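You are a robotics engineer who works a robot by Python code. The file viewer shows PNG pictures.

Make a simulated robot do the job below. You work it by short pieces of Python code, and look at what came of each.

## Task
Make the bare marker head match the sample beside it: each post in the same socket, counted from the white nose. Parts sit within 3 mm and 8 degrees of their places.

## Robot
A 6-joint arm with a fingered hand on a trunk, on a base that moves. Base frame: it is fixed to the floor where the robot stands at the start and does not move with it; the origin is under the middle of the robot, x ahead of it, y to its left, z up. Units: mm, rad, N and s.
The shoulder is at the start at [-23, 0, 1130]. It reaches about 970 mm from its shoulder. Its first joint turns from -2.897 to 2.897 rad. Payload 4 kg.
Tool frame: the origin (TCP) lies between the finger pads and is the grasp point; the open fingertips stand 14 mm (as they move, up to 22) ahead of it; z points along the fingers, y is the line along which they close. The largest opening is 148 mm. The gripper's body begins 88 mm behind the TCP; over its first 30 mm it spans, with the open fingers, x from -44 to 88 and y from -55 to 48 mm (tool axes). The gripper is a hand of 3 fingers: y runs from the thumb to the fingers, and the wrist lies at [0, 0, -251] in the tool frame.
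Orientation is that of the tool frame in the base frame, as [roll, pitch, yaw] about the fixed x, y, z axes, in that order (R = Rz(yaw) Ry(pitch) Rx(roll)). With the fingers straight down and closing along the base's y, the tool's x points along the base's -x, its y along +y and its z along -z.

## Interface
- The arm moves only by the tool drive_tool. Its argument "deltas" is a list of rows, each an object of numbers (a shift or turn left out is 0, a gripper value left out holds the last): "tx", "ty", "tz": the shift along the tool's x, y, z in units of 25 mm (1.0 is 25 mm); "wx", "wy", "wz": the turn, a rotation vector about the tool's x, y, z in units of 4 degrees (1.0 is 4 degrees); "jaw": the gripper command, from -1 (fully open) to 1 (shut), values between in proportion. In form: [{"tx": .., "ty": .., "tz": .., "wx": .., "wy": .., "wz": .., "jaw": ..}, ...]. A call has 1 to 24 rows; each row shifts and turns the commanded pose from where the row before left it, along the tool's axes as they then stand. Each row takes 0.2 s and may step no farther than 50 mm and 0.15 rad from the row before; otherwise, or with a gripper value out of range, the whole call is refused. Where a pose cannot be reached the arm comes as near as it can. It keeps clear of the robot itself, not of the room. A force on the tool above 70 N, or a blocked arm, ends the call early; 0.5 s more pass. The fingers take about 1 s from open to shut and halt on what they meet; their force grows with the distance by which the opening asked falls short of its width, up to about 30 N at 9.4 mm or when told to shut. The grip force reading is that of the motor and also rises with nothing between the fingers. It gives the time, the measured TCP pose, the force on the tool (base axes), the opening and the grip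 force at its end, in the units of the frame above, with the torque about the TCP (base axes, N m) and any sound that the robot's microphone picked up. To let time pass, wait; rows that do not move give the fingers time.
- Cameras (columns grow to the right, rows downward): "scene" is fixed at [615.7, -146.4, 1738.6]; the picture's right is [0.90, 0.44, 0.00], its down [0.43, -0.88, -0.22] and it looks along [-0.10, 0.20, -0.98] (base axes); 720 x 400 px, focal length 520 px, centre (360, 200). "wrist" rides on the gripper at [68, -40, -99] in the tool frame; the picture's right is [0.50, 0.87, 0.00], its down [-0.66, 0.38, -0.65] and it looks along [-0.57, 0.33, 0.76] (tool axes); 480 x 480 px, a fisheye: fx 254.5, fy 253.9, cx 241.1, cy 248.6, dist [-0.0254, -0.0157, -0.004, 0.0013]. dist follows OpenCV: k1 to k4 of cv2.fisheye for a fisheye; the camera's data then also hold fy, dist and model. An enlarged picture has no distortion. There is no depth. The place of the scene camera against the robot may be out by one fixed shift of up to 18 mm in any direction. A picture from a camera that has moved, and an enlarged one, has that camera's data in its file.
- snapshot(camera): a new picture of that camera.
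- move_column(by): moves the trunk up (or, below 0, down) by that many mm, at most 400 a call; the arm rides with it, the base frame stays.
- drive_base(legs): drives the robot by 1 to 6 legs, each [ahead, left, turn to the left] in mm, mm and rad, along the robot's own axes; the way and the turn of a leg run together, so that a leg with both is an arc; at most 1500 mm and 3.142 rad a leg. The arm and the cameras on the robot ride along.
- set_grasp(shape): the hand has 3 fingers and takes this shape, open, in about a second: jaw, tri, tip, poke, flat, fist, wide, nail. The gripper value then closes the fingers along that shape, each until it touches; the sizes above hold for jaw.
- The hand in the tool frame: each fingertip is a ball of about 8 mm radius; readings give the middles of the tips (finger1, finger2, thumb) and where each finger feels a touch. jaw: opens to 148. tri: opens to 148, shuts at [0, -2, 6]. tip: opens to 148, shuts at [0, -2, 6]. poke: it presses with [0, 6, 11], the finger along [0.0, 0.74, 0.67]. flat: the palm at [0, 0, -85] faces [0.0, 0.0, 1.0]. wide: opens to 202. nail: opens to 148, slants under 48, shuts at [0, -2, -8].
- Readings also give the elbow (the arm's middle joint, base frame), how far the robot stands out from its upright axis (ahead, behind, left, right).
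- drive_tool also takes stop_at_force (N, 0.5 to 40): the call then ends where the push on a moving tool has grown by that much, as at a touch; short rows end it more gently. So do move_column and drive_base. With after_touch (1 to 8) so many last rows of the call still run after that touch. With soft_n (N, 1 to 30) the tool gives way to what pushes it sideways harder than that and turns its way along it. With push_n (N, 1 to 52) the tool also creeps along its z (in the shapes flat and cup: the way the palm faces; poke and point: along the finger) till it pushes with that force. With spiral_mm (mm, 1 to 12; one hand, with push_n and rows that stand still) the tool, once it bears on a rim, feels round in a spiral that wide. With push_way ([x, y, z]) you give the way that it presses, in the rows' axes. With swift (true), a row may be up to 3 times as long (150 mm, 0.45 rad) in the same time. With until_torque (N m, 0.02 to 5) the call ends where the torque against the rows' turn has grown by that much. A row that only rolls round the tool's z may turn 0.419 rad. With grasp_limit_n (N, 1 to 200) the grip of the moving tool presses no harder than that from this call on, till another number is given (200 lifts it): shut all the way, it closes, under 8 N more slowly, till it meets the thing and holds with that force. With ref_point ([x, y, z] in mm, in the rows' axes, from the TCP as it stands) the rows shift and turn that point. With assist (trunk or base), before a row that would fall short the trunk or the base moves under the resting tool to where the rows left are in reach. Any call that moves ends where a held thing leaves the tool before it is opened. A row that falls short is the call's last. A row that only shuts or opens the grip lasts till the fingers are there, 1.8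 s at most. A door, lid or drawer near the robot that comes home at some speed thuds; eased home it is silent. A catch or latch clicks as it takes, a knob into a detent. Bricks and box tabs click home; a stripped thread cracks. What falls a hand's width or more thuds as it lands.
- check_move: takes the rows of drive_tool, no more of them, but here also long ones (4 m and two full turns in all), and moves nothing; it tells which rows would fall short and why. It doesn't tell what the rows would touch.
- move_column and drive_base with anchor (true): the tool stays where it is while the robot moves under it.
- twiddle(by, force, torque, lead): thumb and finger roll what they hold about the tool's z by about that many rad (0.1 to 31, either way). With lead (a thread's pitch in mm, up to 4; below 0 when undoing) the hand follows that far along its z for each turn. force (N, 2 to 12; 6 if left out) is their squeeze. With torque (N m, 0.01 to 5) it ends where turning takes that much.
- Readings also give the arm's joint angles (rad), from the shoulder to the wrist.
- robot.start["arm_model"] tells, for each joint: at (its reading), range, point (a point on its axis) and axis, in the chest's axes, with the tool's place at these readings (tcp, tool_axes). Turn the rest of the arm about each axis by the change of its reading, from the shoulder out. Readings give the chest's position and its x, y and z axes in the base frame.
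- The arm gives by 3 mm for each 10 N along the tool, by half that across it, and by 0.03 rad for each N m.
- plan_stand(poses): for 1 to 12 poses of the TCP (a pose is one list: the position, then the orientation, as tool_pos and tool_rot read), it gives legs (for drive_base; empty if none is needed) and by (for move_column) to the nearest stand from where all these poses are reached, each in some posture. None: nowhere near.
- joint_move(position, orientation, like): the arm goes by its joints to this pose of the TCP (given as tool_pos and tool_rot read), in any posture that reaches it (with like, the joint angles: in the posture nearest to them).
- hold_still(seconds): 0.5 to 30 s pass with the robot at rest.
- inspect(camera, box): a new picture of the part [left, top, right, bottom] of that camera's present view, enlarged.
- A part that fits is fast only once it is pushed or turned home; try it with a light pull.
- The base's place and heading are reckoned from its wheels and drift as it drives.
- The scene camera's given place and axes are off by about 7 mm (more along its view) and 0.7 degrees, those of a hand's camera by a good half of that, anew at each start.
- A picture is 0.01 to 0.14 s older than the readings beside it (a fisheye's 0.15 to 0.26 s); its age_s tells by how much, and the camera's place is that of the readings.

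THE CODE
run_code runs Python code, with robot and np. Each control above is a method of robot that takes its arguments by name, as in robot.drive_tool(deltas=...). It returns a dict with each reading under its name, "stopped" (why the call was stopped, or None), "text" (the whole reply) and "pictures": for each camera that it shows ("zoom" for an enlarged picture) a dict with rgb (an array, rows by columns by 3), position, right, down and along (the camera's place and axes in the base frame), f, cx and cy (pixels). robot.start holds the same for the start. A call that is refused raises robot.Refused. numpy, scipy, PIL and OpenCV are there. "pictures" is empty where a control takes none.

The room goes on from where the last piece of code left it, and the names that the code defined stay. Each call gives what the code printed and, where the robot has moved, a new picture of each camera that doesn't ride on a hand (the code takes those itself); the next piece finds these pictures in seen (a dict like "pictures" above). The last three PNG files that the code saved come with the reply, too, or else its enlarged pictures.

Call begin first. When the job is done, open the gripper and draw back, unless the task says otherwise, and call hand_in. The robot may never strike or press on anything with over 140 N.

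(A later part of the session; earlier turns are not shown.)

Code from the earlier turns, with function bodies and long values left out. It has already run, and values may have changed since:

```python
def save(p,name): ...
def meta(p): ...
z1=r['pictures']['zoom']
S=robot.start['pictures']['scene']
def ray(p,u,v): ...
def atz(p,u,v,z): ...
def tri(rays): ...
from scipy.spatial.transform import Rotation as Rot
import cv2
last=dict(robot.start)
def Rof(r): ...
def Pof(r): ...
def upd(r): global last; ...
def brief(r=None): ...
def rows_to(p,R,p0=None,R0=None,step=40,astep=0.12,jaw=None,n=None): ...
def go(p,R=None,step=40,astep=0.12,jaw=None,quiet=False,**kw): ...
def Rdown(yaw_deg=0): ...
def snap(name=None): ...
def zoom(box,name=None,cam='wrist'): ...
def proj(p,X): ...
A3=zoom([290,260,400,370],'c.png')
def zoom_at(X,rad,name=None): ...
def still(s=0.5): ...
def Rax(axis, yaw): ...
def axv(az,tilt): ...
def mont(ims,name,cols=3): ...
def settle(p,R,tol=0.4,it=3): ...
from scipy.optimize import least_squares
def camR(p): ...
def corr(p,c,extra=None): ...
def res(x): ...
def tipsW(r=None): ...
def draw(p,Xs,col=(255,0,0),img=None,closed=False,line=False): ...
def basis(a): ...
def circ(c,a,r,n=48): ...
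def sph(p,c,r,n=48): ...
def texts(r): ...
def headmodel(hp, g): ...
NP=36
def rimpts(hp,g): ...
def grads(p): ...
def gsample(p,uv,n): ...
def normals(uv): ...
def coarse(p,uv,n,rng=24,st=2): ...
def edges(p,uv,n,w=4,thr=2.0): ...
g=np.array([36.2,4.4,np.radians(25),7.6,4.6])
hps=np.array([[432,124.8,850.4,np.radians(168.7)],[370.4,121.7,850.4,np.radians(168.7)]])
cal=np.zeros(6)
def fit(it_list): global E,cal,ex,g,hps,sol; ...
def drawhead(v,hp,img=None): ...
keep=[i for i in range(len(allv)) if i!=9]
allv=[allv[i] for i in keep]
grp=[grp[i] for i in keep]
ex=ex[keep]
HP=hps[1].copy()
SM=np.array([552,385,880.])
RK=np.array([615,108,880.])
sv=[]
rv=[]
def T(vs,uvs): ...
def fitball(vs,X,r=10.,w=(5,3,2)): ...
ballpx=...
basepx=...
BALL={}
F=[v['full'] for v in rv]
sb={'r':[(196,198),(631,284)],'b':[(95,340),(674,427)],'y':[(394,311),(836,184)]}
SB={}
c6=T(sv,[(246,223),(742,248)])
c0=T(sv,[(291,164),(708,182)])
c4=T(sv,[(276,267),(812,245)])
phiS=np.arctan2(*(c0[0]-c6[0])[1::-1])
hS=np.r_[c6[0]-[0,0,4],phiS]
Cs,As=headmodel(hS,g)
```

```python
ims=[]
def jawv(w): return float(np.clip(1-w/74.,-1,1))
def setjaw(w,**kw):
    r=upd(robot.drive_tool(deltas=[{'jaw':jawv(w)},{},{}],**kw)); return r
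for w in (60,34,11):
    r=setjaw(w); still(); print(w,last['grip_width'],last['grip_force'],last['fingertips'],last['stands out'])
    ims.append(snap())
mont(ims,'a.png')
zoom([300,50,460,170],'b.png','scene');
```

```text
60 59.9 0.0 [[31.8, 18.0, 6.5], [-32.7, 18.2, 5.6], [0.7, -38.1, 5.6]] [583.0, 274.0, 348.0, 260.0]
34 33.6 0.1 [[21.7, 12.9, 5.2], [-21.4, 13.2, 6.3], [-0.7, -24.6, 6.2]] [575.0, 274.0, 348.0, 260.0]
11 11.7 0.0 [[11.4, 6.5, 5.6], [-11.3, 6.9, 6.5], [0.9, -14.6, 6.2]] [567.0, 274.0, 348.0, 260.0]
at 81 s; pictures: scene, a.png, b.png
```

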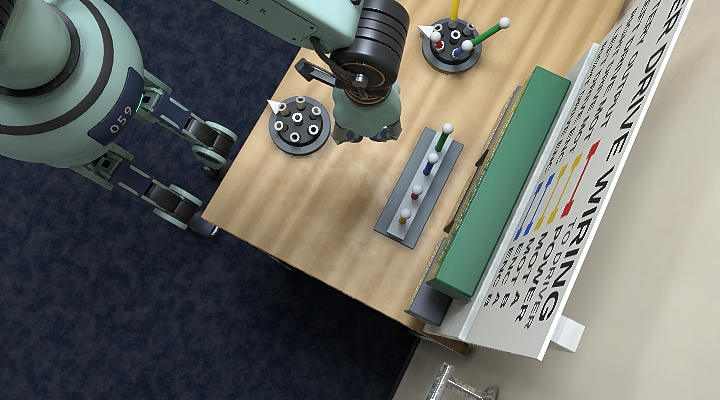

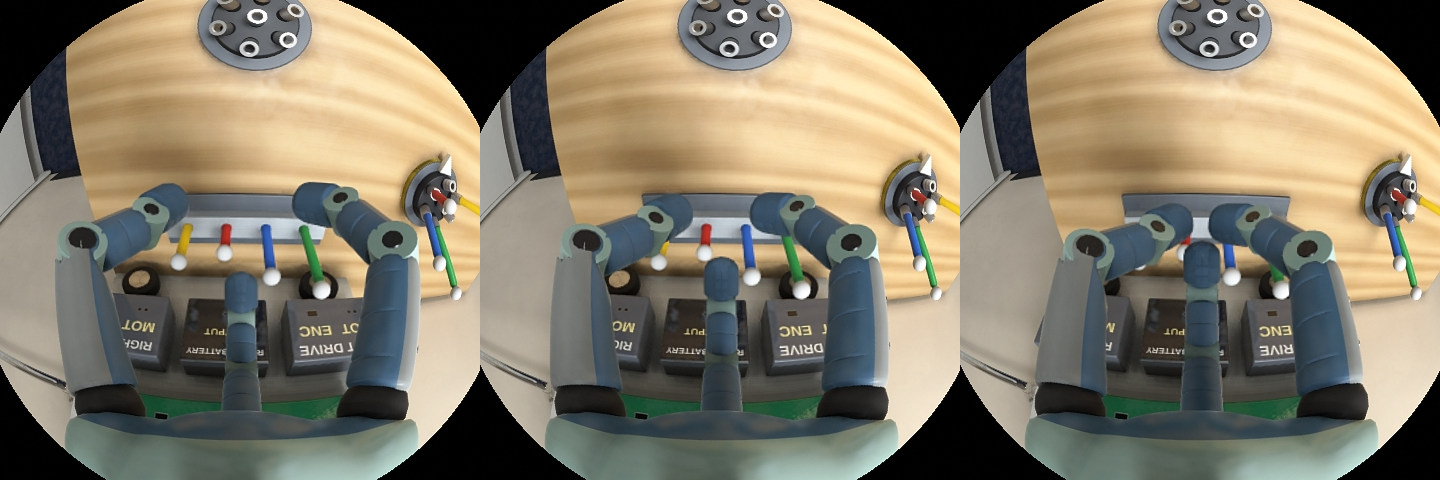

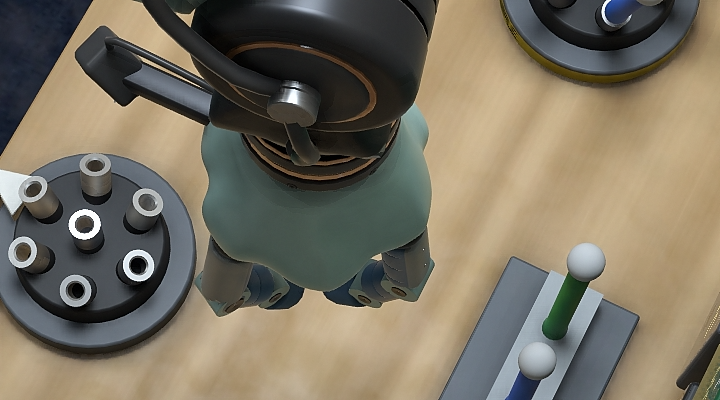

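```python
def tool_ray(p,u,v):
    o,d=ray(corr(p,cal),u,v); return p['tR'].T@(o-p['tp']),p['tR'].T@d
e1=np.array([0.866,0.5,0]); n1=np.array([0.5,-0.866,0])
for p,l in zip(ims,[[(392,239),(340,196)],[(371,242),(316,203)],[(347,248),(293,217)]]):
    out=[]
    for (u,v),off in zip(l,(9,7.5)):
        o,d=tool_ray(p,u,v); t=(off-o@n1)/(d@n1); X=o+t*d; out.append((round(X@e1,1),round(X[2],1)))
    print(out)
Cs,As=headmodel(HP,g)
SOCK=dict(r=1,b=2,g=3,y=5); LEN=dict(r=48.5,y=65,b=84.5,g=103.5)
for k,i in SOCK.items():
    print(k,Cs[i].round(1),As[i].round(3),np.degrees(HP[3])+60*i)
    for yaw in (30,-30,-90):
        for s_ in (LEN[k]-20,LEN[k]+40):
            p=Cs[i]+As[i]*s_; R=Rax(As[i],yaw)
            print('  ',yaw,s_,robot.check_move(deltas=rows_to(p,R,step=200,astep=0.5))['text'].split('fingertips')[0].strip())
```

```text
[(np.float64(60.0), np.float64(-43.9)), (np.float64(52.3), np.float64(-7.7))]
[(np.float64(53.1), np.float64(-41.2)), (np.float64(41.2), np.float64(-5.2))]
[(np.float64(44.7), np.float64(-39.4)), (np.float64(29.4), np.float64(-7.9))]
r [344.6  94.1 846.5] [-0.225 -0.26   0.939] 229.18978165152748
   30 28.5 would fall short: row 3 (row 3: joint 6 at its end (1 is at the shoulder); short by 31.0 mm and 0.157 rad; another posture of the arm reaches the last pose; with assist the robot looks for a place from which the rows are in reach)
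   30 88.5 would fall short: row 3 (row 3: joint 6 at its end (1 is at the shoulder); short by 9.0 mm and 0.052 rad; another posture of the arm reaches the last pose; with assist the robot looks for a place from which the rows are in reach)
   -30 28.5 every row is in reach
   -30 88.5 every row is in reach
   -90 28.5 every row is in reach
   -90 88.5 every row is in reach
b [380.5  87.2 846.5] [ 0.113 -0.325  0.939] 289.1897816515275
   30 64.5 every row is in reach
   30 124.5 every row is in reach
   -30 64.5 every row is in reach
   -30 124.5 every row is in reach
   -90 64.5 every row is in reach
   -90 124.5 every row is in reach
g [404.4 114.9 846.5] [ 0.338 -0.064  0.939] 349.1897816515275
   30 83.5 every row is in reach
   30 143.5 every row is in reach
   -30 83.5 every row is in reach
   -30 143.5 every row is in reach
   -90 83.5 every row is in reach
   -90 143.5 every row is in reach
y [356.5 156.3 846.5] [-0.113  0.325  0.939] 469.1897816515275
   30 45 every row is in reach
   30 105 every row is in reach
   -30 45 every row is in reach
   -30 105 every row is in reach
   -90 45 every row is in reach
   -90 105 every row is in reach
at 81 s; pictures: scene
```

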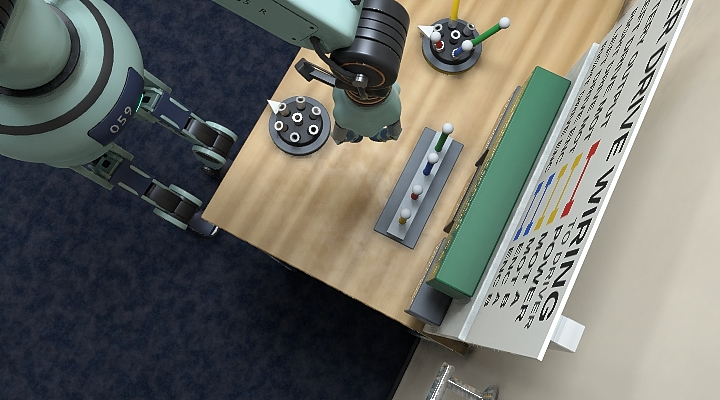

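```python
print([atz(S,541,360,z).round() for z in (1100,1200,1300,1400)])
setjaw(34)
RP=Rdown(-90)
go([560,185,985],RP,quiet=True); print(last['stands out'])
POST={k:np.array([BALL[k][0],BALL[k][1],0]) for k in BALL}
POST['r'][:2]=[618.3,88.5]; POST['y'][:2]=[617.5,38.4]; POST['b'][:2]=[619.1,138.5]; POST['g'][:2]=[619.9,188.5]
BZ=dict(y=890,r=873.5,b=909,g=928)
p=POST['g']+[0,0,965]
r=go(p,RP,step=15,stop_at_force=6); texts(r); settle(p,RP); still(); brief(); print(last['stands out'])
def overlay_post(z,k):
    q=corr(z,cal); img=draw(q,sph(q,POST[k]+[0,0,BZ[k]],9.4),line=True,closed=True)
    return draw(q,circ(POST[k]+[0,0,825.5],[0,0,1],6),img=img,line=True,closed=True)
za=zoom_at(POST['g']+[0,0,890],60); mont([overlay_post(za,'g'),za['full']],'a.png',2)
```

```text
[array([ 829.,  -97., 1100.]), array([ 795., -105., 1200.]), array([ 762., -112., 1300.]), array([ 729., -120., 1400.])]
[614.0, 274.0, 348.0, 260.0]
t 87.3 pos [620.4, 187.8, 964.7] rot [3.136, -0.001, 1.572] F [1.3, -0.1, 0.1] T [-0.02, 0.01, 0.01] w 35.6 gf 0.1 stop None
  err [ 0.5 -0.7 -0.3] [-0.32  0.06 -0.07]
t 89.5 pos [619.7, 187.7, 965.8] rot [-3.139, 0.001, 1.569] F [0.4, -1.3, -0.8] T [-0.02, 0.0, 0.0] w 35.6 gf 0.1 stop None
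[669.0, 274.0, 348.0, 260.0]
at 90 s; pictures: scene, a.png
```

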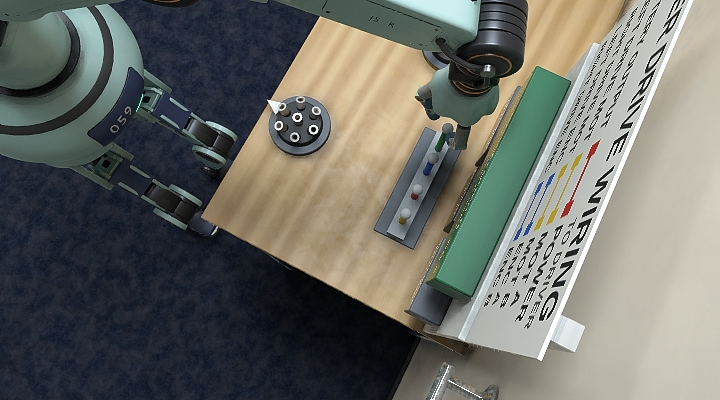

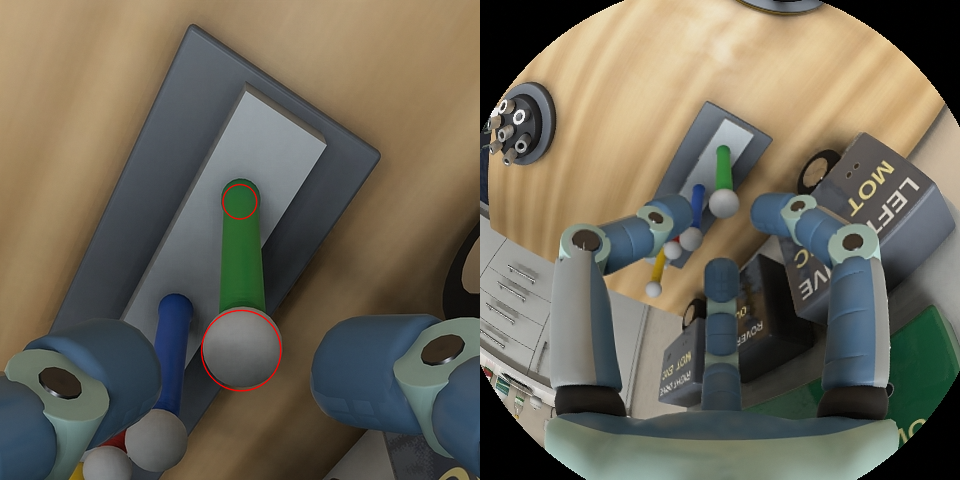

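```python
p=POST['g']+[0,0,910]
r=go(p,RP,step=10,stop_at_force=4); texts(r)
if not r['stopped']:
    settle(p,RP); still(); brief(); za=zoom_at(POST['g']+[0,0,890],60)
    r=upd(robot.drive_tool(deltas=[{'jaw':1.0},{},{},{}],grasp_limit_n=6)); print(r['text']); still()
    zb=zoom_at(POST['g']+[0,0,890],60)
    mont([overlay_post(za,'g'),overlay_post(zb,'g'),zb['full']],'a.png')
```

```text
t 92.1 pos [618.9, 189.5, 912.6] rot [-3.137, 0.001, 1.569] F [-0.3, -0.4, -0.4] T [-0.01, 0.0, -0.01] w 35.6 gf 0.1 stop None
  err [-1.   1.   2.6] [ 0.26 -0.06  0.1 ]
t 94.6 pos [620.0, 186.5, 907.7] rot [3.136, -0.002, 1.566] F [0.1, 0.2, 0.2] T [-0.03, 0.03, 0.03] w 35.6 gf 0.1 stop None
clock: 96.7
tool_pos: [620.0, 186.5, 907.9]
tool_rot: [3.136, -0.002, 1.566]
wrist_force: [-0.4, 0.2, 0.4]
mean force: [0.14, 0.1, 0.31]
wrist_torque: [-0.01, 0.03, 0.0]
grip_width: 5.4
grip_force: 4.1
shape: jaw
fingertips: [[11.7, 7.4, 6.1], [-8.7, 6.0, 5.1], [-0.2, -11.7, 5.9]]
touch: [[6.7, 4.1, 6.3], [-4.5, 2.7, 5.9], [0.4, -5.1, 5.0]]
joint angles: [-0.284, 0.929, 0.0, 0.993, -0.038, 1.093, 0.304]
elbow: [310.8, 90.1, 1284.7]
joints allow a turn about the tool's z of: [2.618, -3.316]
trunk travel left (down, up): [-279.0, 37.0]
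robot x, y, heading: [-1.3, 0.2, -0.001]
stands out: [671.0, 274.0, 348.0, 260.0]
chest position: [-52.2, -0.2, 1134.0]
chest axes: [[0.9919, 0.0, -0.1272], [0.0, 1.0, 0.0], [0.1272, 0.0, 0.9919]]
at 97 s; pictures: scene, a.png
```

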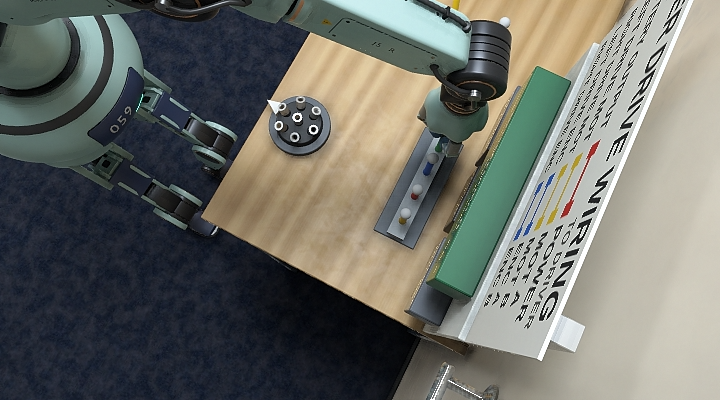

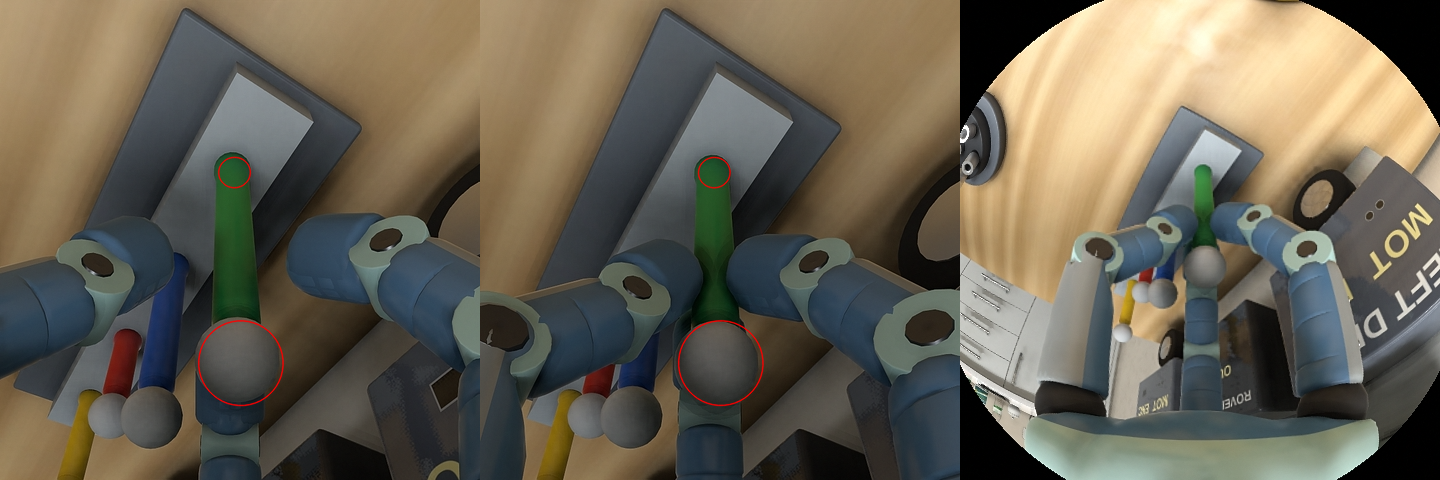

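```python
r=upd(robot.drive_tool(deltas=[{'jaw':1.0},{},{}],grasp_limit_n=12)); brief(); print(r['fingertips'],r.get('touch'))
for i in range(3):
    r=upd(robot.drive_tool(deltas=[{'tz':-0.2},{'tz':-0.2},{},{}],stop_at_force=10)); brief(); texts(r)
    if r['stopped']: break
still()
zb=zoom_at(Pof(last)+Rof(last)@[0,0,50],60)
zc=zoom_at(Pof(last)+Rof(last)@[0,0,90],22)
mont([zb,zc,zb['full']],'a.png')
```

```text
t 97.9 pos [620.0, 186.5, 907.6] rot [3.136, -0.002, 1.566] F [-0.1, 1.1, 0.4] T [-0.01, 0.01, 0.0] w 7.0 gf 8.4 stop None
[[10.6, 7.6, 6.0], [-8.5, 4.9, 5.9], [0.4, -10.7, 6.2]] [[7.5, 5.2, 6.8], [-4.1, 3.2, 4.9], [1.0, -5.0, 5.8]]
t 99.0 pos [620.4, 187.1, 918.8] rot [3.136, -0.002, 1.566] F [-0.2, 0.6, -0.3] T [0.01, -0.01, 0.01] w 7.0 gf 8.3 stop None
  NOTE: ['touch: [[6.9, 4.9, 6.4], [-4.8, 3.1, 5.2], [1.6, -4.6, 5.7]]']
t 100.0 pos [620.8, 187.6, 927.6] rot [3.136, -0.002, 1.566] F [0.4, 0.5, -0.1] T [0.03, 0.0, 0.02] w 7.5 gf 8.6 stop None
  NOTE: ['touch: [[7.3, 4.3, 6.5], [-4.3, 2.9, 4.8], [0.4, -5.0, 5.8]]']
t 101.3 pos [620.2, 186.8, 938.6] rot [3.136, -0.002, 1.566] F [0.0, 0.0, -1.1] T [0.02, -0.04, 0.02] w 6.6 gf 9.0 stop None
  NOTE: ['touch: [[6.8, 4.9, 6.1], [-3.7, 3.1, 6.4], [1.2, -4.9, 5.8]]']
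at 102 s; pictures: scene, a.png
```

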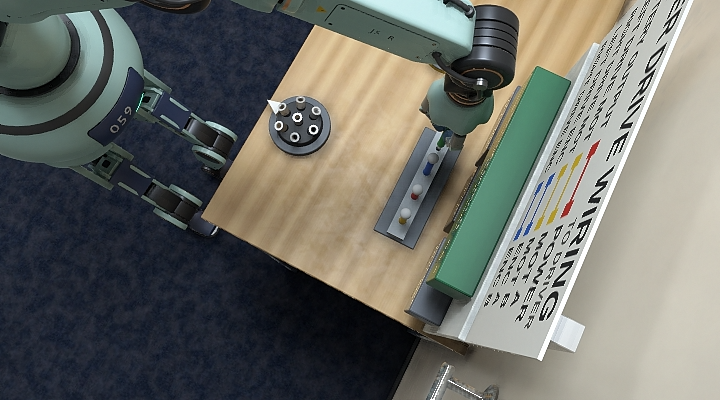

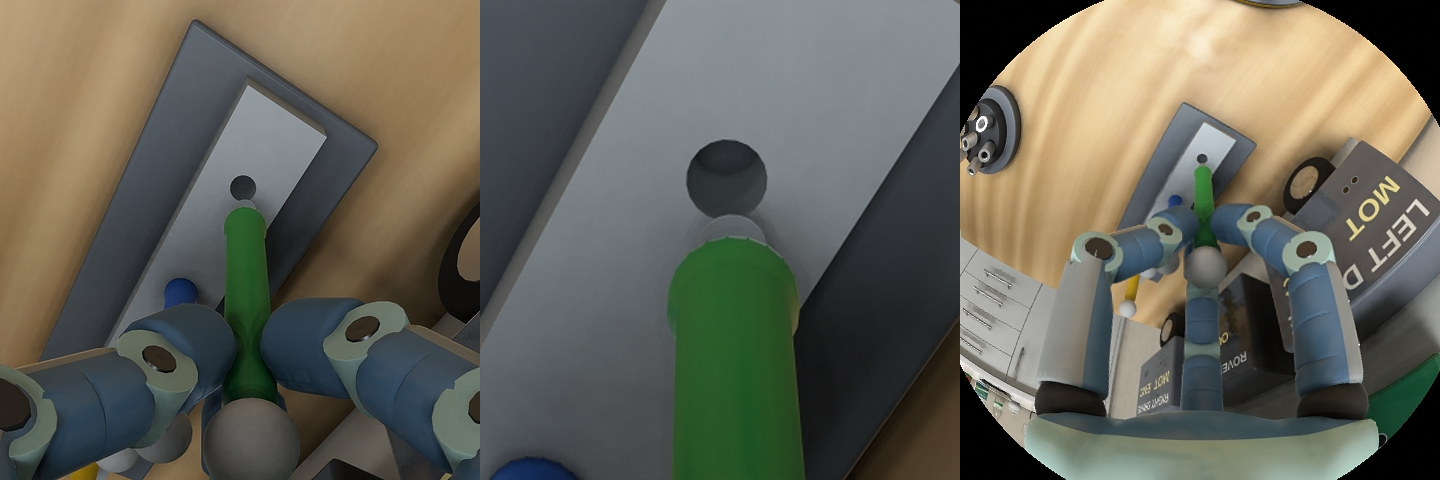

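```python
print(meta({k:v for k,v in zc.items() if k not in('full','gx','gy')}))
zrack=zc
r=go([620,187,975],RP,step=20,quiet=True); r=go([500,150,1010],RP,step=25,quiet=True)
r=upd(robot.drive_tool(deltas=[{'jaw':1.0},{},{}],grasp_limit_n=20)); brief(); print(r['fingertips'],r.get('touch'))
a=axv(130,40); R=Rax(a,-90); p=[500,110,1000]
print(robot.check_move(deltas=rows_to(p,R,step=200,astep=0.5))['text'])
r=go(p,R,astep=0.08); still()
tipw=Pof(last)+Rof(last)@[0,0,60]
uv=proj(S,tipw)[0]; print(uv)
zs=zoom([uv[0]-60,uv[1]-35,uv[0]+60,uv[1]+35],'a.png','scene')
zb=zoom_at(Pof(last)+Rof(last)@[0,0,30],55)
zc=zoom_at(Pof(last)+Rof(last)@[0,0,85],18)
mont([zb,zc],'b.png',2)
```

```text
{'position': array([ 581. ,  254.2, 1037.2]), 'right': array([0.8682, 0.4963, 0.0053]), 'down': array([ 0.3726, -0.6589,  0.6534]), 'along': array([ 0.3278, -0.5653, -0.7569]), 'f': 1790.6, 'cx': 237.9, 'cy': 842.9, 'age_s': 0.189, 'tp': array([620.2, 186.8, 938.5]), 'tR': array([[ 0.0047963 ,  0.99997281,  0.00560215],
       [ 0.9999865 , -0.00480742,  0.00197312],
       [ 0.002     ,  0.00559261, -0.99998236]])}
t 105.5 pos [499.5, 149.2, 1009.4] rot [-3.141, 0.001, 1.568] F [0.1, -0.2, 0.6] T [0.0, 0.05, 0.02] w 5.8 gf 13.8 stop None
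[[10.5, 7.7, 5.4], [-9.4, 6.3, 6.0], [-0.3, -9.8, 6.1]] [[6.1, 4.8, 5.5], [-3.9, 3.7, 6.1], [0.2, -4.2, 5.9]]
every row is in reach
fingertips at the last pose, as now bent (base frame): [[510.0, 118.0, 994.0], [506.0, 101.0, 1002.0], [493.0, 107.0, 991.0]]
t 107.8 pos [500.1, 111.8, 1000.2] rot [2.643, 0.514, 1.432] F [-1.2, 0.0, 0.8] T [0.02, -0.03, 0.0] w 6.9 gf 14.4 stop None
  err [0.1 1.8 0.2] [-0.06 -0.1   0.29]
[372.49922912 157.18857046]
at 108 s; pictures: scene, a.png, b.png
```

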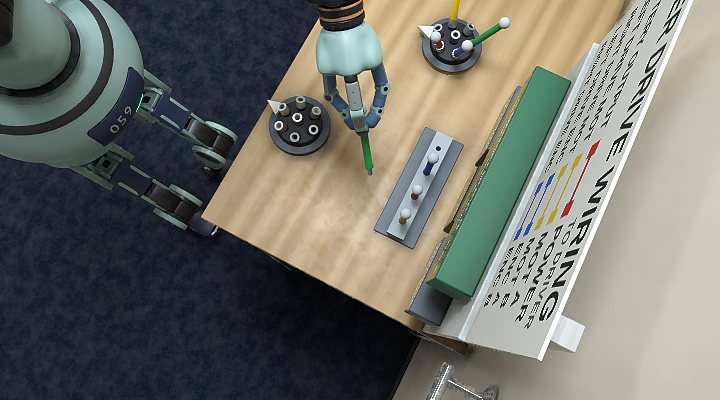

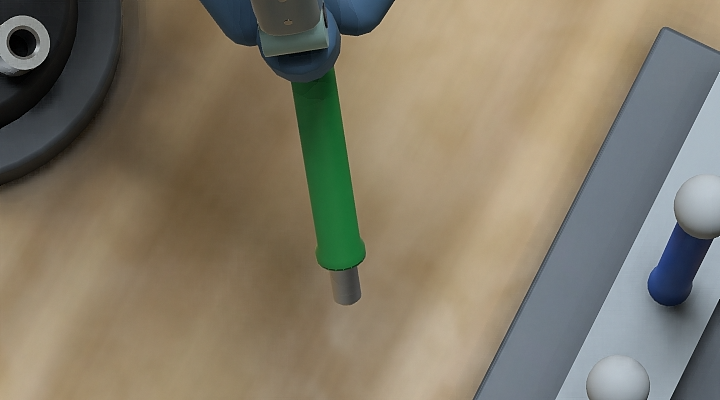

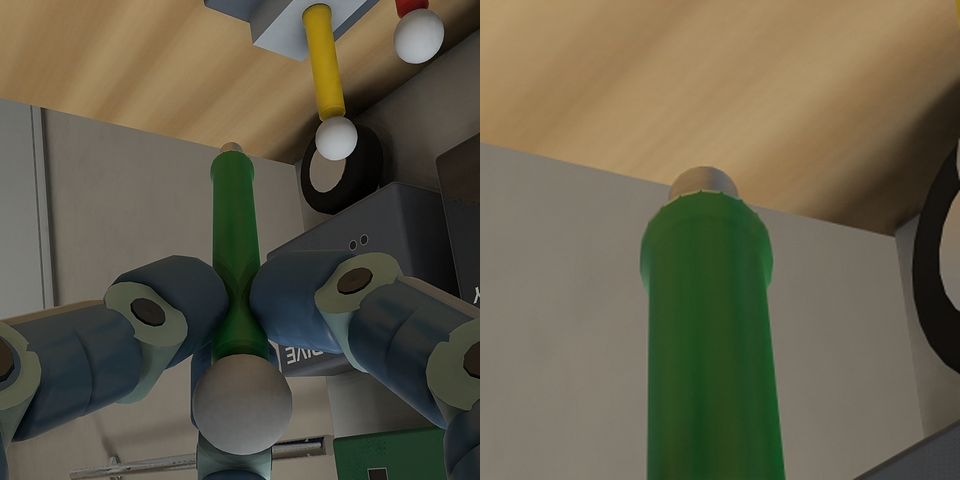

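```python
d=ray(zs,346,290)[1]; ax=Rof(last)[:,2]; th=np.arccos(abs(d@ax)); dist=(Pof(last)+ax*90-zs['position'])@zs['along']; sc=zs['f']/dist
print(np.degrees(th),sc,'collar',49/sc,'pin',29/sc,'L',(35.5/sc+2.6*np.cos(th))/np.sin(th))
def toolcam(p):
    q=corr(p,cal); R=p['tR']; 
    # camera in the tool frame from the nominal mount (free of reading noise)
    q2=dict(q); q2['position']=R.T@(q['position']-p['tp'])
    for k in('right','down','along'): q2[k]=R.T@q[k]
    return q2
print([toolcam(v)['position'].round(1) for v in allv[:6]],[toolcam(v)['along'].round(4) for v in allv[:6]])
TCAM={k:np.mean([toolcam(v)[k] for v in allv],0) for k in('position','right','down','along')}
def tcam(p):
    q=dict(p); q.update(TCAM); return q
RC=6.5;RPIN=3.95;LPIN=13.;RS=5.5;RB=9.4
def arc(q,c,a,r,half,n=21):
    # arc of the circle facing the camera
    v=q['position']-c; u=v-(v@a)*a; u/=np.linalg.norm(u); w=np.cross(a,u); t=np.radians(np.linspace(-half,half,n))
    return c+r*(np.outer(np.cos(t),u)+np.outer(np.sin(t),w))
def sil(q,c0,a,r,ss):
    v=q['position']-c0; u=v-(v@a)*a; D=np.linalg.norm(u); u/=D; w=np.cross(a,u); ca=r/D; sa=np.sqrt(1-ca*ca)
    return [c0+np.outer(ss,a)+r*(ca*u+sg*sa*w) for sg in(1,-1)]
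def postcurves(q,x,L,rr):
    B=x[:3]; a=np.array([x[3],x[4],1.]); a/=np.linalg.norm(a)
    out=[sph(q,B,rr[0],41),arc(q,B+a*L,a,rr[1],80),arc(q,B+a*(L+rr[4]),a,rr[2],55,15)]
    out+=sil(q,B,a,rr[3],np.linspace(min(42,L-16),L-9,10))
    return out
def onormals(uv):
    t=np.gradient(uv,axis=0); n=np.stack([t[:,1],-t[:,0]],1); return n/np.linalg.norm(n,axis=1,keepdims=True)
RR=np.array([RB,RC,RPIN,RS,LPIN])
def fitpost(pics,x0,L,free_r=False,ws=(10,6,3,2),sz=0.5):
    global RR
    x=np.r_[x0,RR]; z0=x0[2]
    for w in ws:
        EE=[]
        for p in pics:
            q=tcam(p)
            for j,P in enumerate(postcurves(q,x,L,x[5:])):
                uv=proj(q,P); n=onormals(uv); e,ok=edges(p,uv,n,w if j!=2 else min(w,5),1.2); EE.append((q,j,e,n,ok))
        def res(y):
            out=[]
            for q,j,e,n,ok in EE:
                out.append(((proj(q,postcurves(q,y,L,y[5:])[j])-e)*n).sum(-1)[ok])
            out.append([(y[2]-z0)/sz]); out.append((y[5:]-RR)/(np.array([.3,.5,.1,.5,1]) if free_r else 0.002))
            return np.concatenate(out)
        s=least_squares(res,x,loss='soft_l1',x_scale=[1,1,1,.01,.01,.1,.1,.1,.1,.1]); x=s.x
    a=np.array([x[3],x[4],1.]); a/=np.linalg.norm(a)
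    print('ball',x[:3].round(2),'tilt deg',np.degrees(x[3:5]).round(2),'r',x[5:].round(2),'tip',(x[:3]+a*(L+x[9])).round(2),'rms',np.sqrt(np.mean(s.fun**2)).round(2))
    return x,a,x[:3]+a*(L+x[9])
def drawpost(p,x,L,img=None):
    q=tcam(p)
    for P in postcurves(q,x,L,x[5:]): img=draw(q,P,(255,0,255),img=img,line=True)
    return img
def atzt(p,u,v,z): return atz(tcam(p),u,v,z)
B0=atzt(zb,243,403,-20.3); Cc=atzt(zc,226,258,83); print(B0,Cc)
x0=np.r_[B0,(Cc-B0)[:2]/103.3]
xg,ag,tipg=fitpost([zb,zc],x0,103.3,free_r=True)
mont([drawpost(zb,xg,103.3),drawpost(zc,xg,103.3)],'a.png',2)
```

```text
55.29471131939001 3.5499072887431224 collar 13.803177383077209 pin 8.169227430800797 L 13.965094353508093
[array([ 71.4, -39.3, -97.8]), array([ 72.2, -40.3, -99.1]), array([ 70.3, -40.8, -98.8]), array([ 68.1, -40.6, -98.5]), array([ 69.5, -41.4, -99. ]), array([ 68.1, -43.2, -98.1])] [array([-0.5629,  0.3243,  0.7603]), array([-0.5623,  0.3247,  0.7605]), array([-0.565 ,  0.323 ,  0.7592]), array([-0.5612,  0.3253,  0.7611]), array([-0.5637,  0.3259,  0.759 ]), array([-0.5635,  0.3254,  0.7593])]
[  2.75322072   0.85483529 -20.3       ] [ 1.92112861 -0.52581281 83.        ]
ball [  2.43   0.78 -20.25] tilt deg [-0.18 -0.81] r [ 9.35  6.91  3.97  5.94 14.57] tip [ 2.05 -0.89 97.6 ] rms 0.44
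at 108 s; pictures: a.png
```

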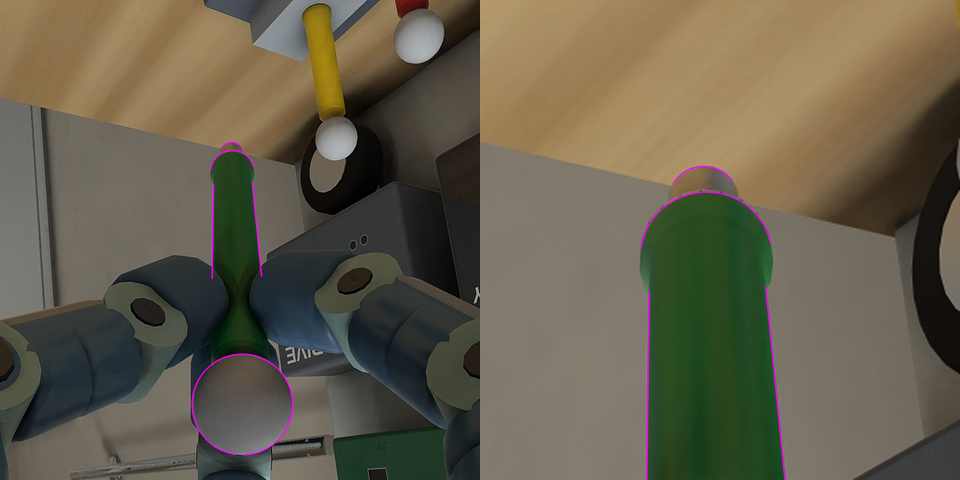

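```python
VV=allv+sv+rv+[za,zrack,zb]
D=[];A=[];DR=[]
Mn=np.array([[0.5,0.866,0],[-0.6548,0.378,-0.6547],[-0.567,0.3273,0.756]]).T
for v in VV:
    d=v['position']-(v['tp']+v['tR']@[68,-40,-99]); D.append(d); A.append(np.hstack([v['tR'],np.eye(3)]))
    dr=np.degrees(Rot.from_matrix(camR(v)@(v['tR']@Mn).T).as_rotvec()); DR.append(dr)
    print(v['tp'],round(np.degrees(np.arctan2(-v['tR'][1,0],-v['tR'][0,0]))),d.round(1),(v['tR'].T@d).round(1),dr.round(2))
A=np.vstack(A);D=np.array(D);c=np.linalg.lstsq(A,D.ravel(),rcond=None)[0];print(c.round(2),(D.ravel()-A@c).reshape(-1,3).std(0))
r=robot.snapshot(camera='wrist'); print(r.keys())
```

```text
[422.5 123.9 938.3] 0 [-2.4  1.5 -0.7] [2.4 1.5 0.7] [-0.07  0.05  0.08]
[421.7 127.2 940.1] 60 [-2.  -2.6  0.6] [ 3.2  0.4 -0.6] [-0.1   0.08  0.  ]
[419.8 123.7 940.3] -60 [-0.7  1.2  0.2] [ 1.4 -0.  -0.2] [-0.02 -0.01 -0.14]
[432.7 125.3 953.3] -120 [-0.3 -0.8 -0. ] [-0.9  0.2  0. ] [ 0.15 -0.06  0.12]
[433.1 124.7 950.7] -170 [0.4 0.7 0.4] [ 0.5 -0.6 -0.4] [-0.02  0.04  0.14]
[431.9 160.  935.6] -90 [-2.4 -0.9 -0.1] [-0.8 -2.4  0.4] [-0.02  0.05  0.11]
[399.2 122.9 936.3] -31 [-0.2  0.   0. ] [ 0.2 -0.1 -0.1] [ 0.03  0.15 -0.09]
[429.6  93.2 937.6] 0 [-1.6  0.4 -0.3] [1.6 0.3 0.4] [0.02 0.13 0.16]
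[463.8 107.9 951.1] 31 [-1.8 -0.5 -0.4] [1.7 0.3 0.8] [-0.15 -0.1   0.03]
[ 398.8  191.1 1000.4] -150 [ 1.1 -0.6 -0.6] [0.6 1.1 0.6] [ 0.01 -0.15  0.01]
[383.2 111.1 916.7] -160 [ 0.2 -1.1 -0.7] [-0.1  1.1  0.7] [-0.07 -0.01 -0.14]
[ 368.2  122.9 1045.8] -90 [ 0.3 -1.   0.2] [-1.   0.3 -0.2] [0.1  0.19 0.06]
[350.3 152.9 926.8] -100 [-0.3  0.3  0.2] [ 0.3 -0.3 -0.2] [ 0.07 -0.04  0.08]
[400.7 161.1 945.7] -59 [-1.1 -0.  -0.3] [ 0.6 -0.9  0.3] [-0.02  0.03  0.04]
[380.   68.1 954.8] -20 [-0.4 -0.2  0.8] [ 0.3 -0.3 -0.8] [-0.1   0.11  0.07]
[420.  147.1 995.5] 0 [-1.2 -0.9  0.1] [ 1.2 -0.9 -0.1] [-0.02  0.11  0.  ]
[371.7 101.  922.5] 10 [-1.2 -0.5 -1.1] [ 1.3 -0.5  0.9] [-0.12  0.13  0.18]
[390.9 140.5 956. ] 60 [-2.2 -0.5 -0.3] [1.6 1.6 0.3] [-0.04  0.04  0.12]
[431.4 125.  894.9] 0 [-2.2  1.2  0.5] [ 2.2  1.2 -0.5] [-0.07  0.14 -0.18]
[480.5 149.4 997.4] 0 [-0.5  1.1 -0.5] [0.5 1.1 0.5] [-0.03 -0.02 -0.  ]
[389.1 171.5 961.8] -30 [-0.5  0.  -0.1] [ 0.4 -0.2  0.1] [0.06 0.16 0.17]
[439.2  60.9 959.2] -30 [-0.3  0.2  0.7] [ 0.4  0.  -0.7] [-0.03  0.27  0.02]
[381.3  96.6 922.2] -60 [-0.2  0.4  0.4] [ 0.5  0.  -0.4] [-0.14 -0.06  0.17]
[ 430.2  124.6 1059. ] -90 [-0.3 -0.7 -0.2] [-0.7 -0.3  0.2] [ 0.01  0.09 -0.14]
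[434.7 126.6 894.6] -100 [ 0.  -0.6  0.2] [-0.6  0.1 -0.2] [ 0.18 -0.03 -0.  ]
[ 398.8  191.  1000.5] -150 [ 1.1 -0.6 -0.7] [0.6 1.1 0.7] [ 0.01 -0.15 -0.01]
[ 448.7  297.2 1030.7] 0 [-3.1 -0.7  0.2] [ 3.1 -0.7 -0.2] [-0.1   0.04  0.08]
[ 511.2  401.  1038.5] -60 [-2.3  1.5  0.3] [ 2.5 -1.2 -0.2] [-0.09 -0.   -0.03]
[ 479.9  197.4 1030.9] -50 [-0.7  0.5  0.3] [ 0.8 -0.2 -0.3] [-0.04  0.09 -0.02]
[ 490.1   62.3 1010.4] -10 [-1.3 -2.2  0.7] [ 0.9 -2.4 -0.8] [0.   0.01 0.08]
[509.7 108.6 988.2] -30 [-1.6 -0.1  1.2] [ 1.4 -0.9 -1.2] [-0.05 -0.01  0.04]
[620.  186.5 907.7] -90 [-0.5 -0.4  1.1] [-0.4 -0.5 -1.1] [0.08 0.09 0.02]
[620.2 186.8 938.5] -90 [ 1.  -0.6 -0.2] [-0.6  1.   0.2] [0.11 0.1  0.03]
[ 499.9  111.8 1000.1] -98 [-1.5 -0.  -0.5] [ 0.  -1.6 -0.2] [-0.01  0.23 -0.01]
[ 0.76  0.5   0.25 -0.78 -0.69  0.29] [0.809789   0.85113242 0.55268257]
dict_keys(['stopped', 'text', 'taken', 'pictures'])
at 108 s; pictures: none, as the robot has not moved
```

```python
RR=np.array([9.4,6.95,3.97,5.95,14.3])
def align_R(axis,yaw,a):
    R=Rax(axis,yaw); c=np.cross(a,[0,0,1.]); 
    return R@Rot.from_rotvec(c).as_matrix()   # R@a ~ R0@z
def pose_for(k,h,yaw,a,tip):
    Cs,As=headmodel(HP,g); i=SOCK[k]; R=align_R(As[i],yaw,a)
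    return Cs[i]+As[i]*h-R@tip,R
def locate_head(p,post=None,co=True,rng=24):
    q=tcam(p); P0=rimpts(HP,g).reshape(-1,3); c=HP[:3]; R=p['tR']; t=p['tp']
    def tf(y,P): return ((P-c)@Rot.from_rotvec(y[3:]).as_matrix().T+c+y[:3]-t)@R
    mask=np.zeros((480,480),np.uint8)
    if post is not None:
        x,L=post; a=np.array([x[3],x[4],1.]);a/=np.linalg.norm(a)
        for pts_ in (np.vstack([circ(x[:3]+a*L,a,7.5),circ(x[:3]+a*10,a,7.5)]),np.vstack([circ(x[:3]+a*L,a,4.5),circ(x[:3]+a*(L+14.5),a,4.5)])):
            cv2.fillConvexPoly(mask,cv2.convexHull(proj(q,pts_).astype(np.int32)),1)
    y=np.zeros(6)
    for j,w in enumerate((5,3,2,2)):
        uv=proj(q,tf(y,P0)).reshape(14,NP,2); n=normals(uv)
        if j==0 and co: uv=uv+coarse(p,uv,n,rng)
        e,ok=edges(p,uv,n,w); ii=np.clip(np.round(uv).astype(int),0,479); ok&=mask[ii[...,1],ii[...,0]]==0
        def res(y):
            d=((proj(q,tf(y,P0)).reshape(14,NP,2)-e)*n).sum(-1)[ok]/0.5
            return np.r_[np.sign(d)*np.sqrt(np.log1p(d*d)),y[:3]/3,y[3:]/0.003]
        s=least_squares(res,y,x_scale=[1,1,1,.005,.005,.005]); y=s.x
    Cs,As=headmodel(HP,g); Ct=tf(y,Cs); At=(tf(y,Cs+As)-Ct)
    img=None
    for P in tf(y,P0).reshape(14,NP,3): img=draw(q,P,(255,0,0),img=img,line=True,closed=True)
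    print('head shift',y[:3].round(2),np.degrees(y[3:]).round(2),'n',ok.sum(),'rms',np.sqrt(np.mean(s.fun**2)).round(2))
    return Ct,At,img
ST={}
def look(k,name='a.png',refit=True):
    still()
    x=ST['x']; L=ST['L']; a=np.array([x[3],x[4],1.]);a/=np.linalg.norm(a)
    W=lambda X:Pof(last)+Rof(last)@X
    pb=zoom_at(W(x[:3]+a*(L*0.35)),max(38,L*0.5)); pc=zoom_at(W(x[:3]+a*(L+4)),18); ph=zoom_at(HP[:3],52)
    if refit: x,a,tip=fitpost([pb,pc],x[:5],L,ws=ST.pop('ws',(8,4,2)),sz=0.3); ST.update(x=x,a=a,tip=tip)
    Ct,At,img=locate_head(ph,(x,L)); i=SOCK[k]; tip=ST['tip']
    dv=tip-Ct[i]; h=dv@At[i]; lat=dv-h*At[i]; ang=np.cross(a,-At[i])
    print('height',round(h,2),'tip off axis (tool)',lat.round(2),'turn needed deg',np.degrees(ang).round(2))
    ST.update(h=h,lat=lat,ang=ang,At=At[i],Ct=Ct[i])
    ic=drawpost(pc,x,L)
    for r_ in (g[3],g[4]): ic=draw(tcam(pc),circ(Ct[i],At[i],r_),(255,0,0),img=ic,line=True,closed=True)
    mont([drawpost(pb,x,L),img,ic,ph['full'],ph,pc],name)
ST.update(x=xg,L=103.3,a=ag,tip=tipg)
p,R=pose_for('g',30,-90,ag,tipg); print(p,R@ag)
r=go(p+[10,0,25],R,astep=0.08,quiet=True); r=go(p,R,step=15); texts(r)
look('g')
```

```text
[446.99564523 104.30400605 966.28689094] [-0.33768157  0.06447841 -0.93904936]
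t 112.3 pos [448.2, 106.6, 967.1] rot [-2.804, -0.064, 1.555] F [-0.2, 0.0, -0.1] T [-0.01, -0.01, -0.01] w 7.0 gf 14.1 stop None
  err [1.2 2.3 0.8] [ 0.36 -0.13  0.25]
  NOTE: ['touch: [[6.1, 4.0, 6.3], [-3.5, 4.4, 5.0], [1.0, -4.4, 5.0]]']
ball [  1.91   0.7  -19.76] tilt deg [ 0.06 -0.39] r [ 9.4   6.95  3.97  5.95 14.3 ] tip [ 2.030e+00 -9.000e-02  9.784e+01] rms 0.64
head shift [0.77 2.04 0.98] [ 0.08 -0.01  0.01] n 479 rms 0.46
height 29.7 tip off axis (tool) [0.03 0.57 0.  ] turn needed deg [ 0.05 -0.05 -0.  ]
at 113 s; pictures: scene, a.png
```

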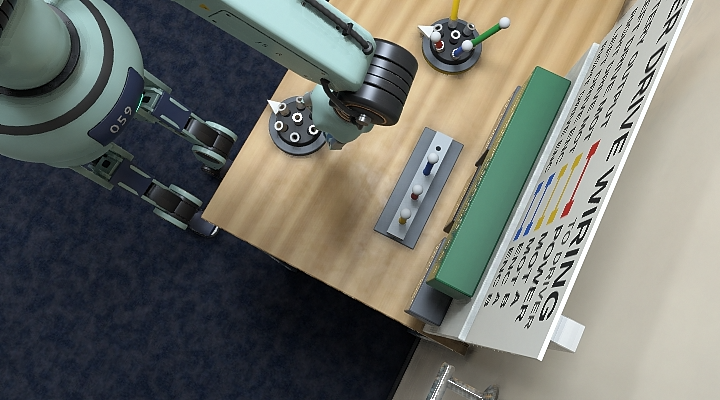

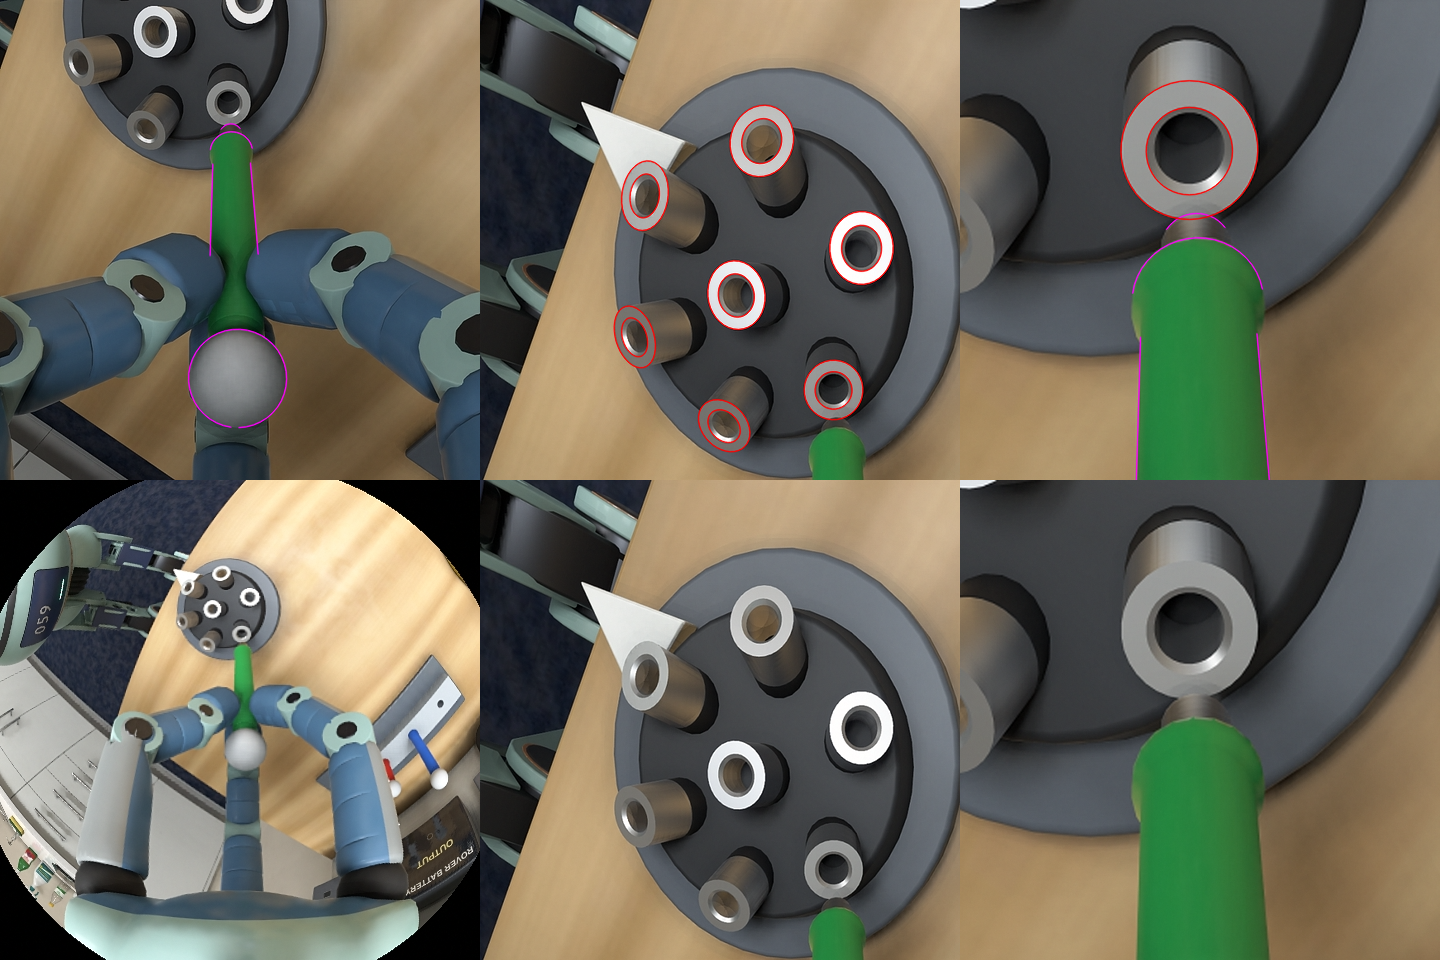

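```python
def shift_rows(d,n=1,w=None):
    d=np.array(d,float)/n/25
    row=dict(tx=float(d[0]),ty=float(d[1]),tz=float(d[2]))
    if w is not None:
        w=np.degrees(w)/4/n; row.update(wx=float(w[0]),wy=float(w[1]),wz=float(w[2]))
    return [dict(row) for _ in range(n)]
def approach(h,turn=False,**kw):
    d=-ST['lat']-ST['At']*(ST['h']-h); n=int(max(1,np.ceil(np.linalg.norm(d)/5)))
    if turn: kw['ref_point']=[float(v) for v in ST['tip']]
    r=upd(robot.drive_tool(deltas=shift_rows(d,n,ST['ang'] if turn else None)+[{}],stop_at_force=3,**kw)); brief(); texts(r); return r
approach(4); look('g')
```

```text
t 114.7 pos [438.3, 106.3, 942.3] rot [-2.804, -0.064, 1.555] F [-0.1, -0.5, -0.3] T [-0.03, 0.02, -0.02] w 7.0 gf 14.0 stop None
  NOTE: ['touch: [[5.7, 5.1, 5.7], [-4.1, 3.6, 5.8], [0.9, -4.8, 4.3]]']
ball [  1.79   0.72 -19.67] tilt deg [ 0.11 -0.37] r [ 9.4   6.95  3.97  5.95 14.3 ] tip [ 2.020e+00 -4.000e-02  9.793e+01] rms 0.45
head shift [ 0.39  1.26 -0.45] [ 0.08 -0.01  0.02] n 465 rms 0.44
height 4.49 tip off axis (tool) [-1.14 -0.26 -0.  ] turn needed deg [ 0.07 -0.1  -0.  ]
at 115 s; pictures: scene, a.png
```

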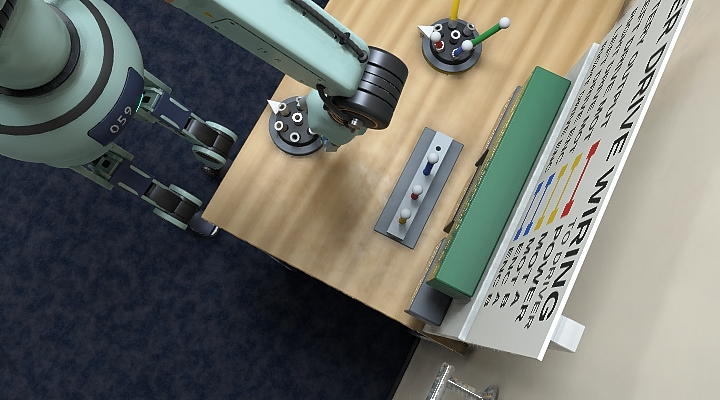

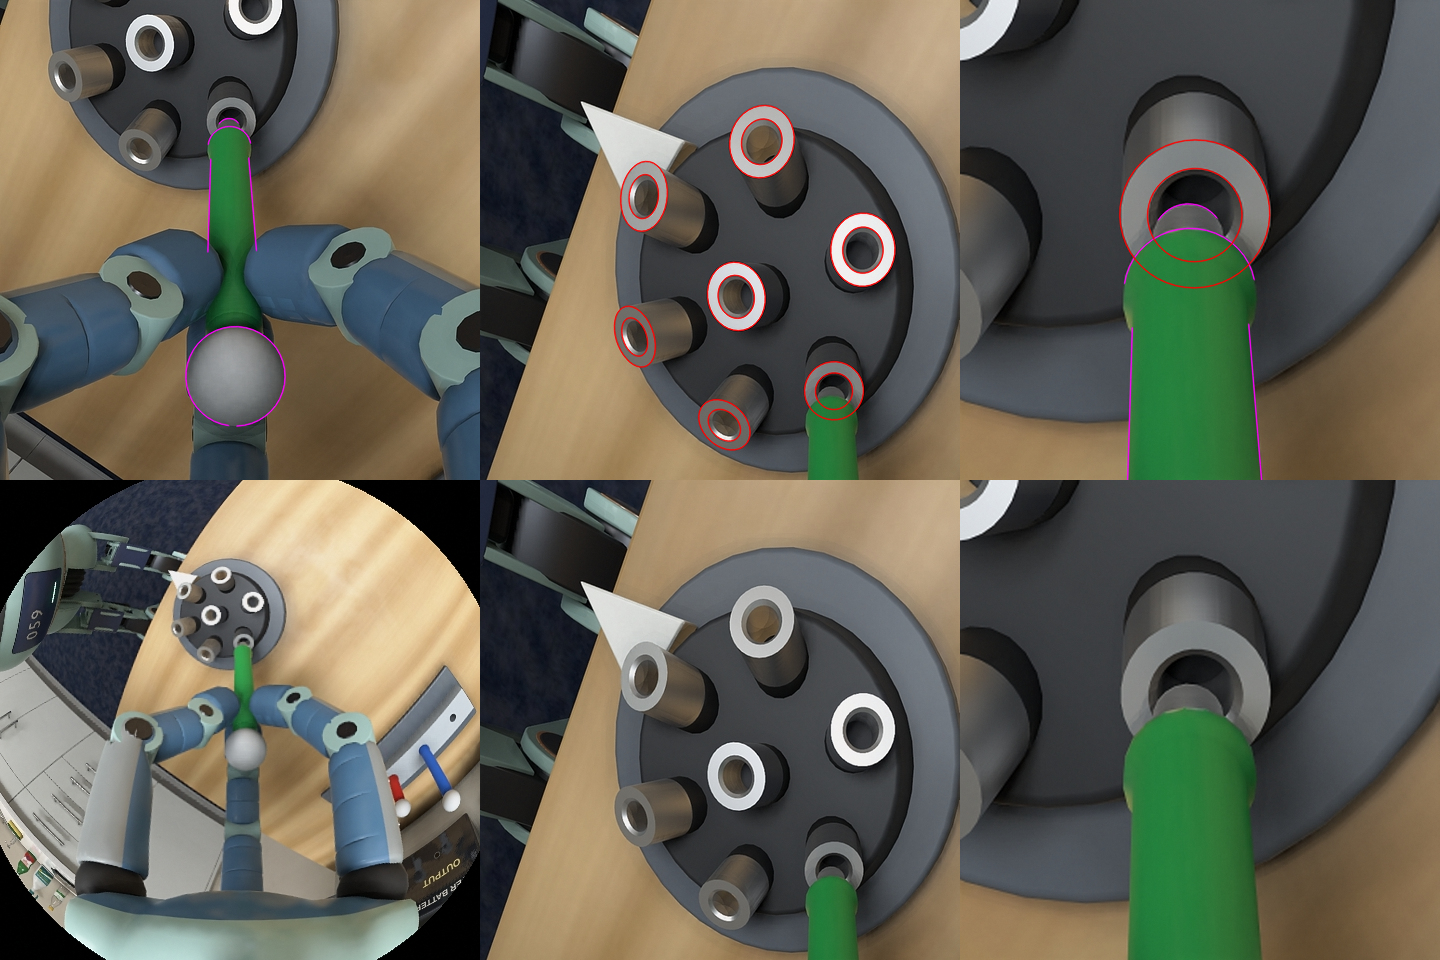

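```python
approach(1.5); look('g')
```

```text
t 116.2 pos [438.5, 107.5, 939.8] rot [-2.804, -0.064, 1.555] F [0.0, -0.6, -0.6] T [-0.01, 0.01, -0.03] w 6.9 gf 13.8 stop None
  NOTE: ['touch: [[5.5, 5.1, 5.7], [-3.8, 4.2, 5.2], [0.5, -5.0, 4.3]]']
ball [  1.73   0.78 -19.64] tilt deg [ 0.13 -0.4 ] r [ 9.4   6.95  3.97  5.95 14.3 ] tip [ 1.990e+00 -5.000e-02  9.795e+01] rms 0.53
head shift [ 0.44  0.69 -0.02] [ 0.12 -0.04  0.02] n 460 rms 0.42
height 1.73 tip off axis (tool) [0.42 0.86 0.01] turn needed deg [ 0.01 -0.08 -0.  ]
at 117 s; pictures: scene, a.png
```

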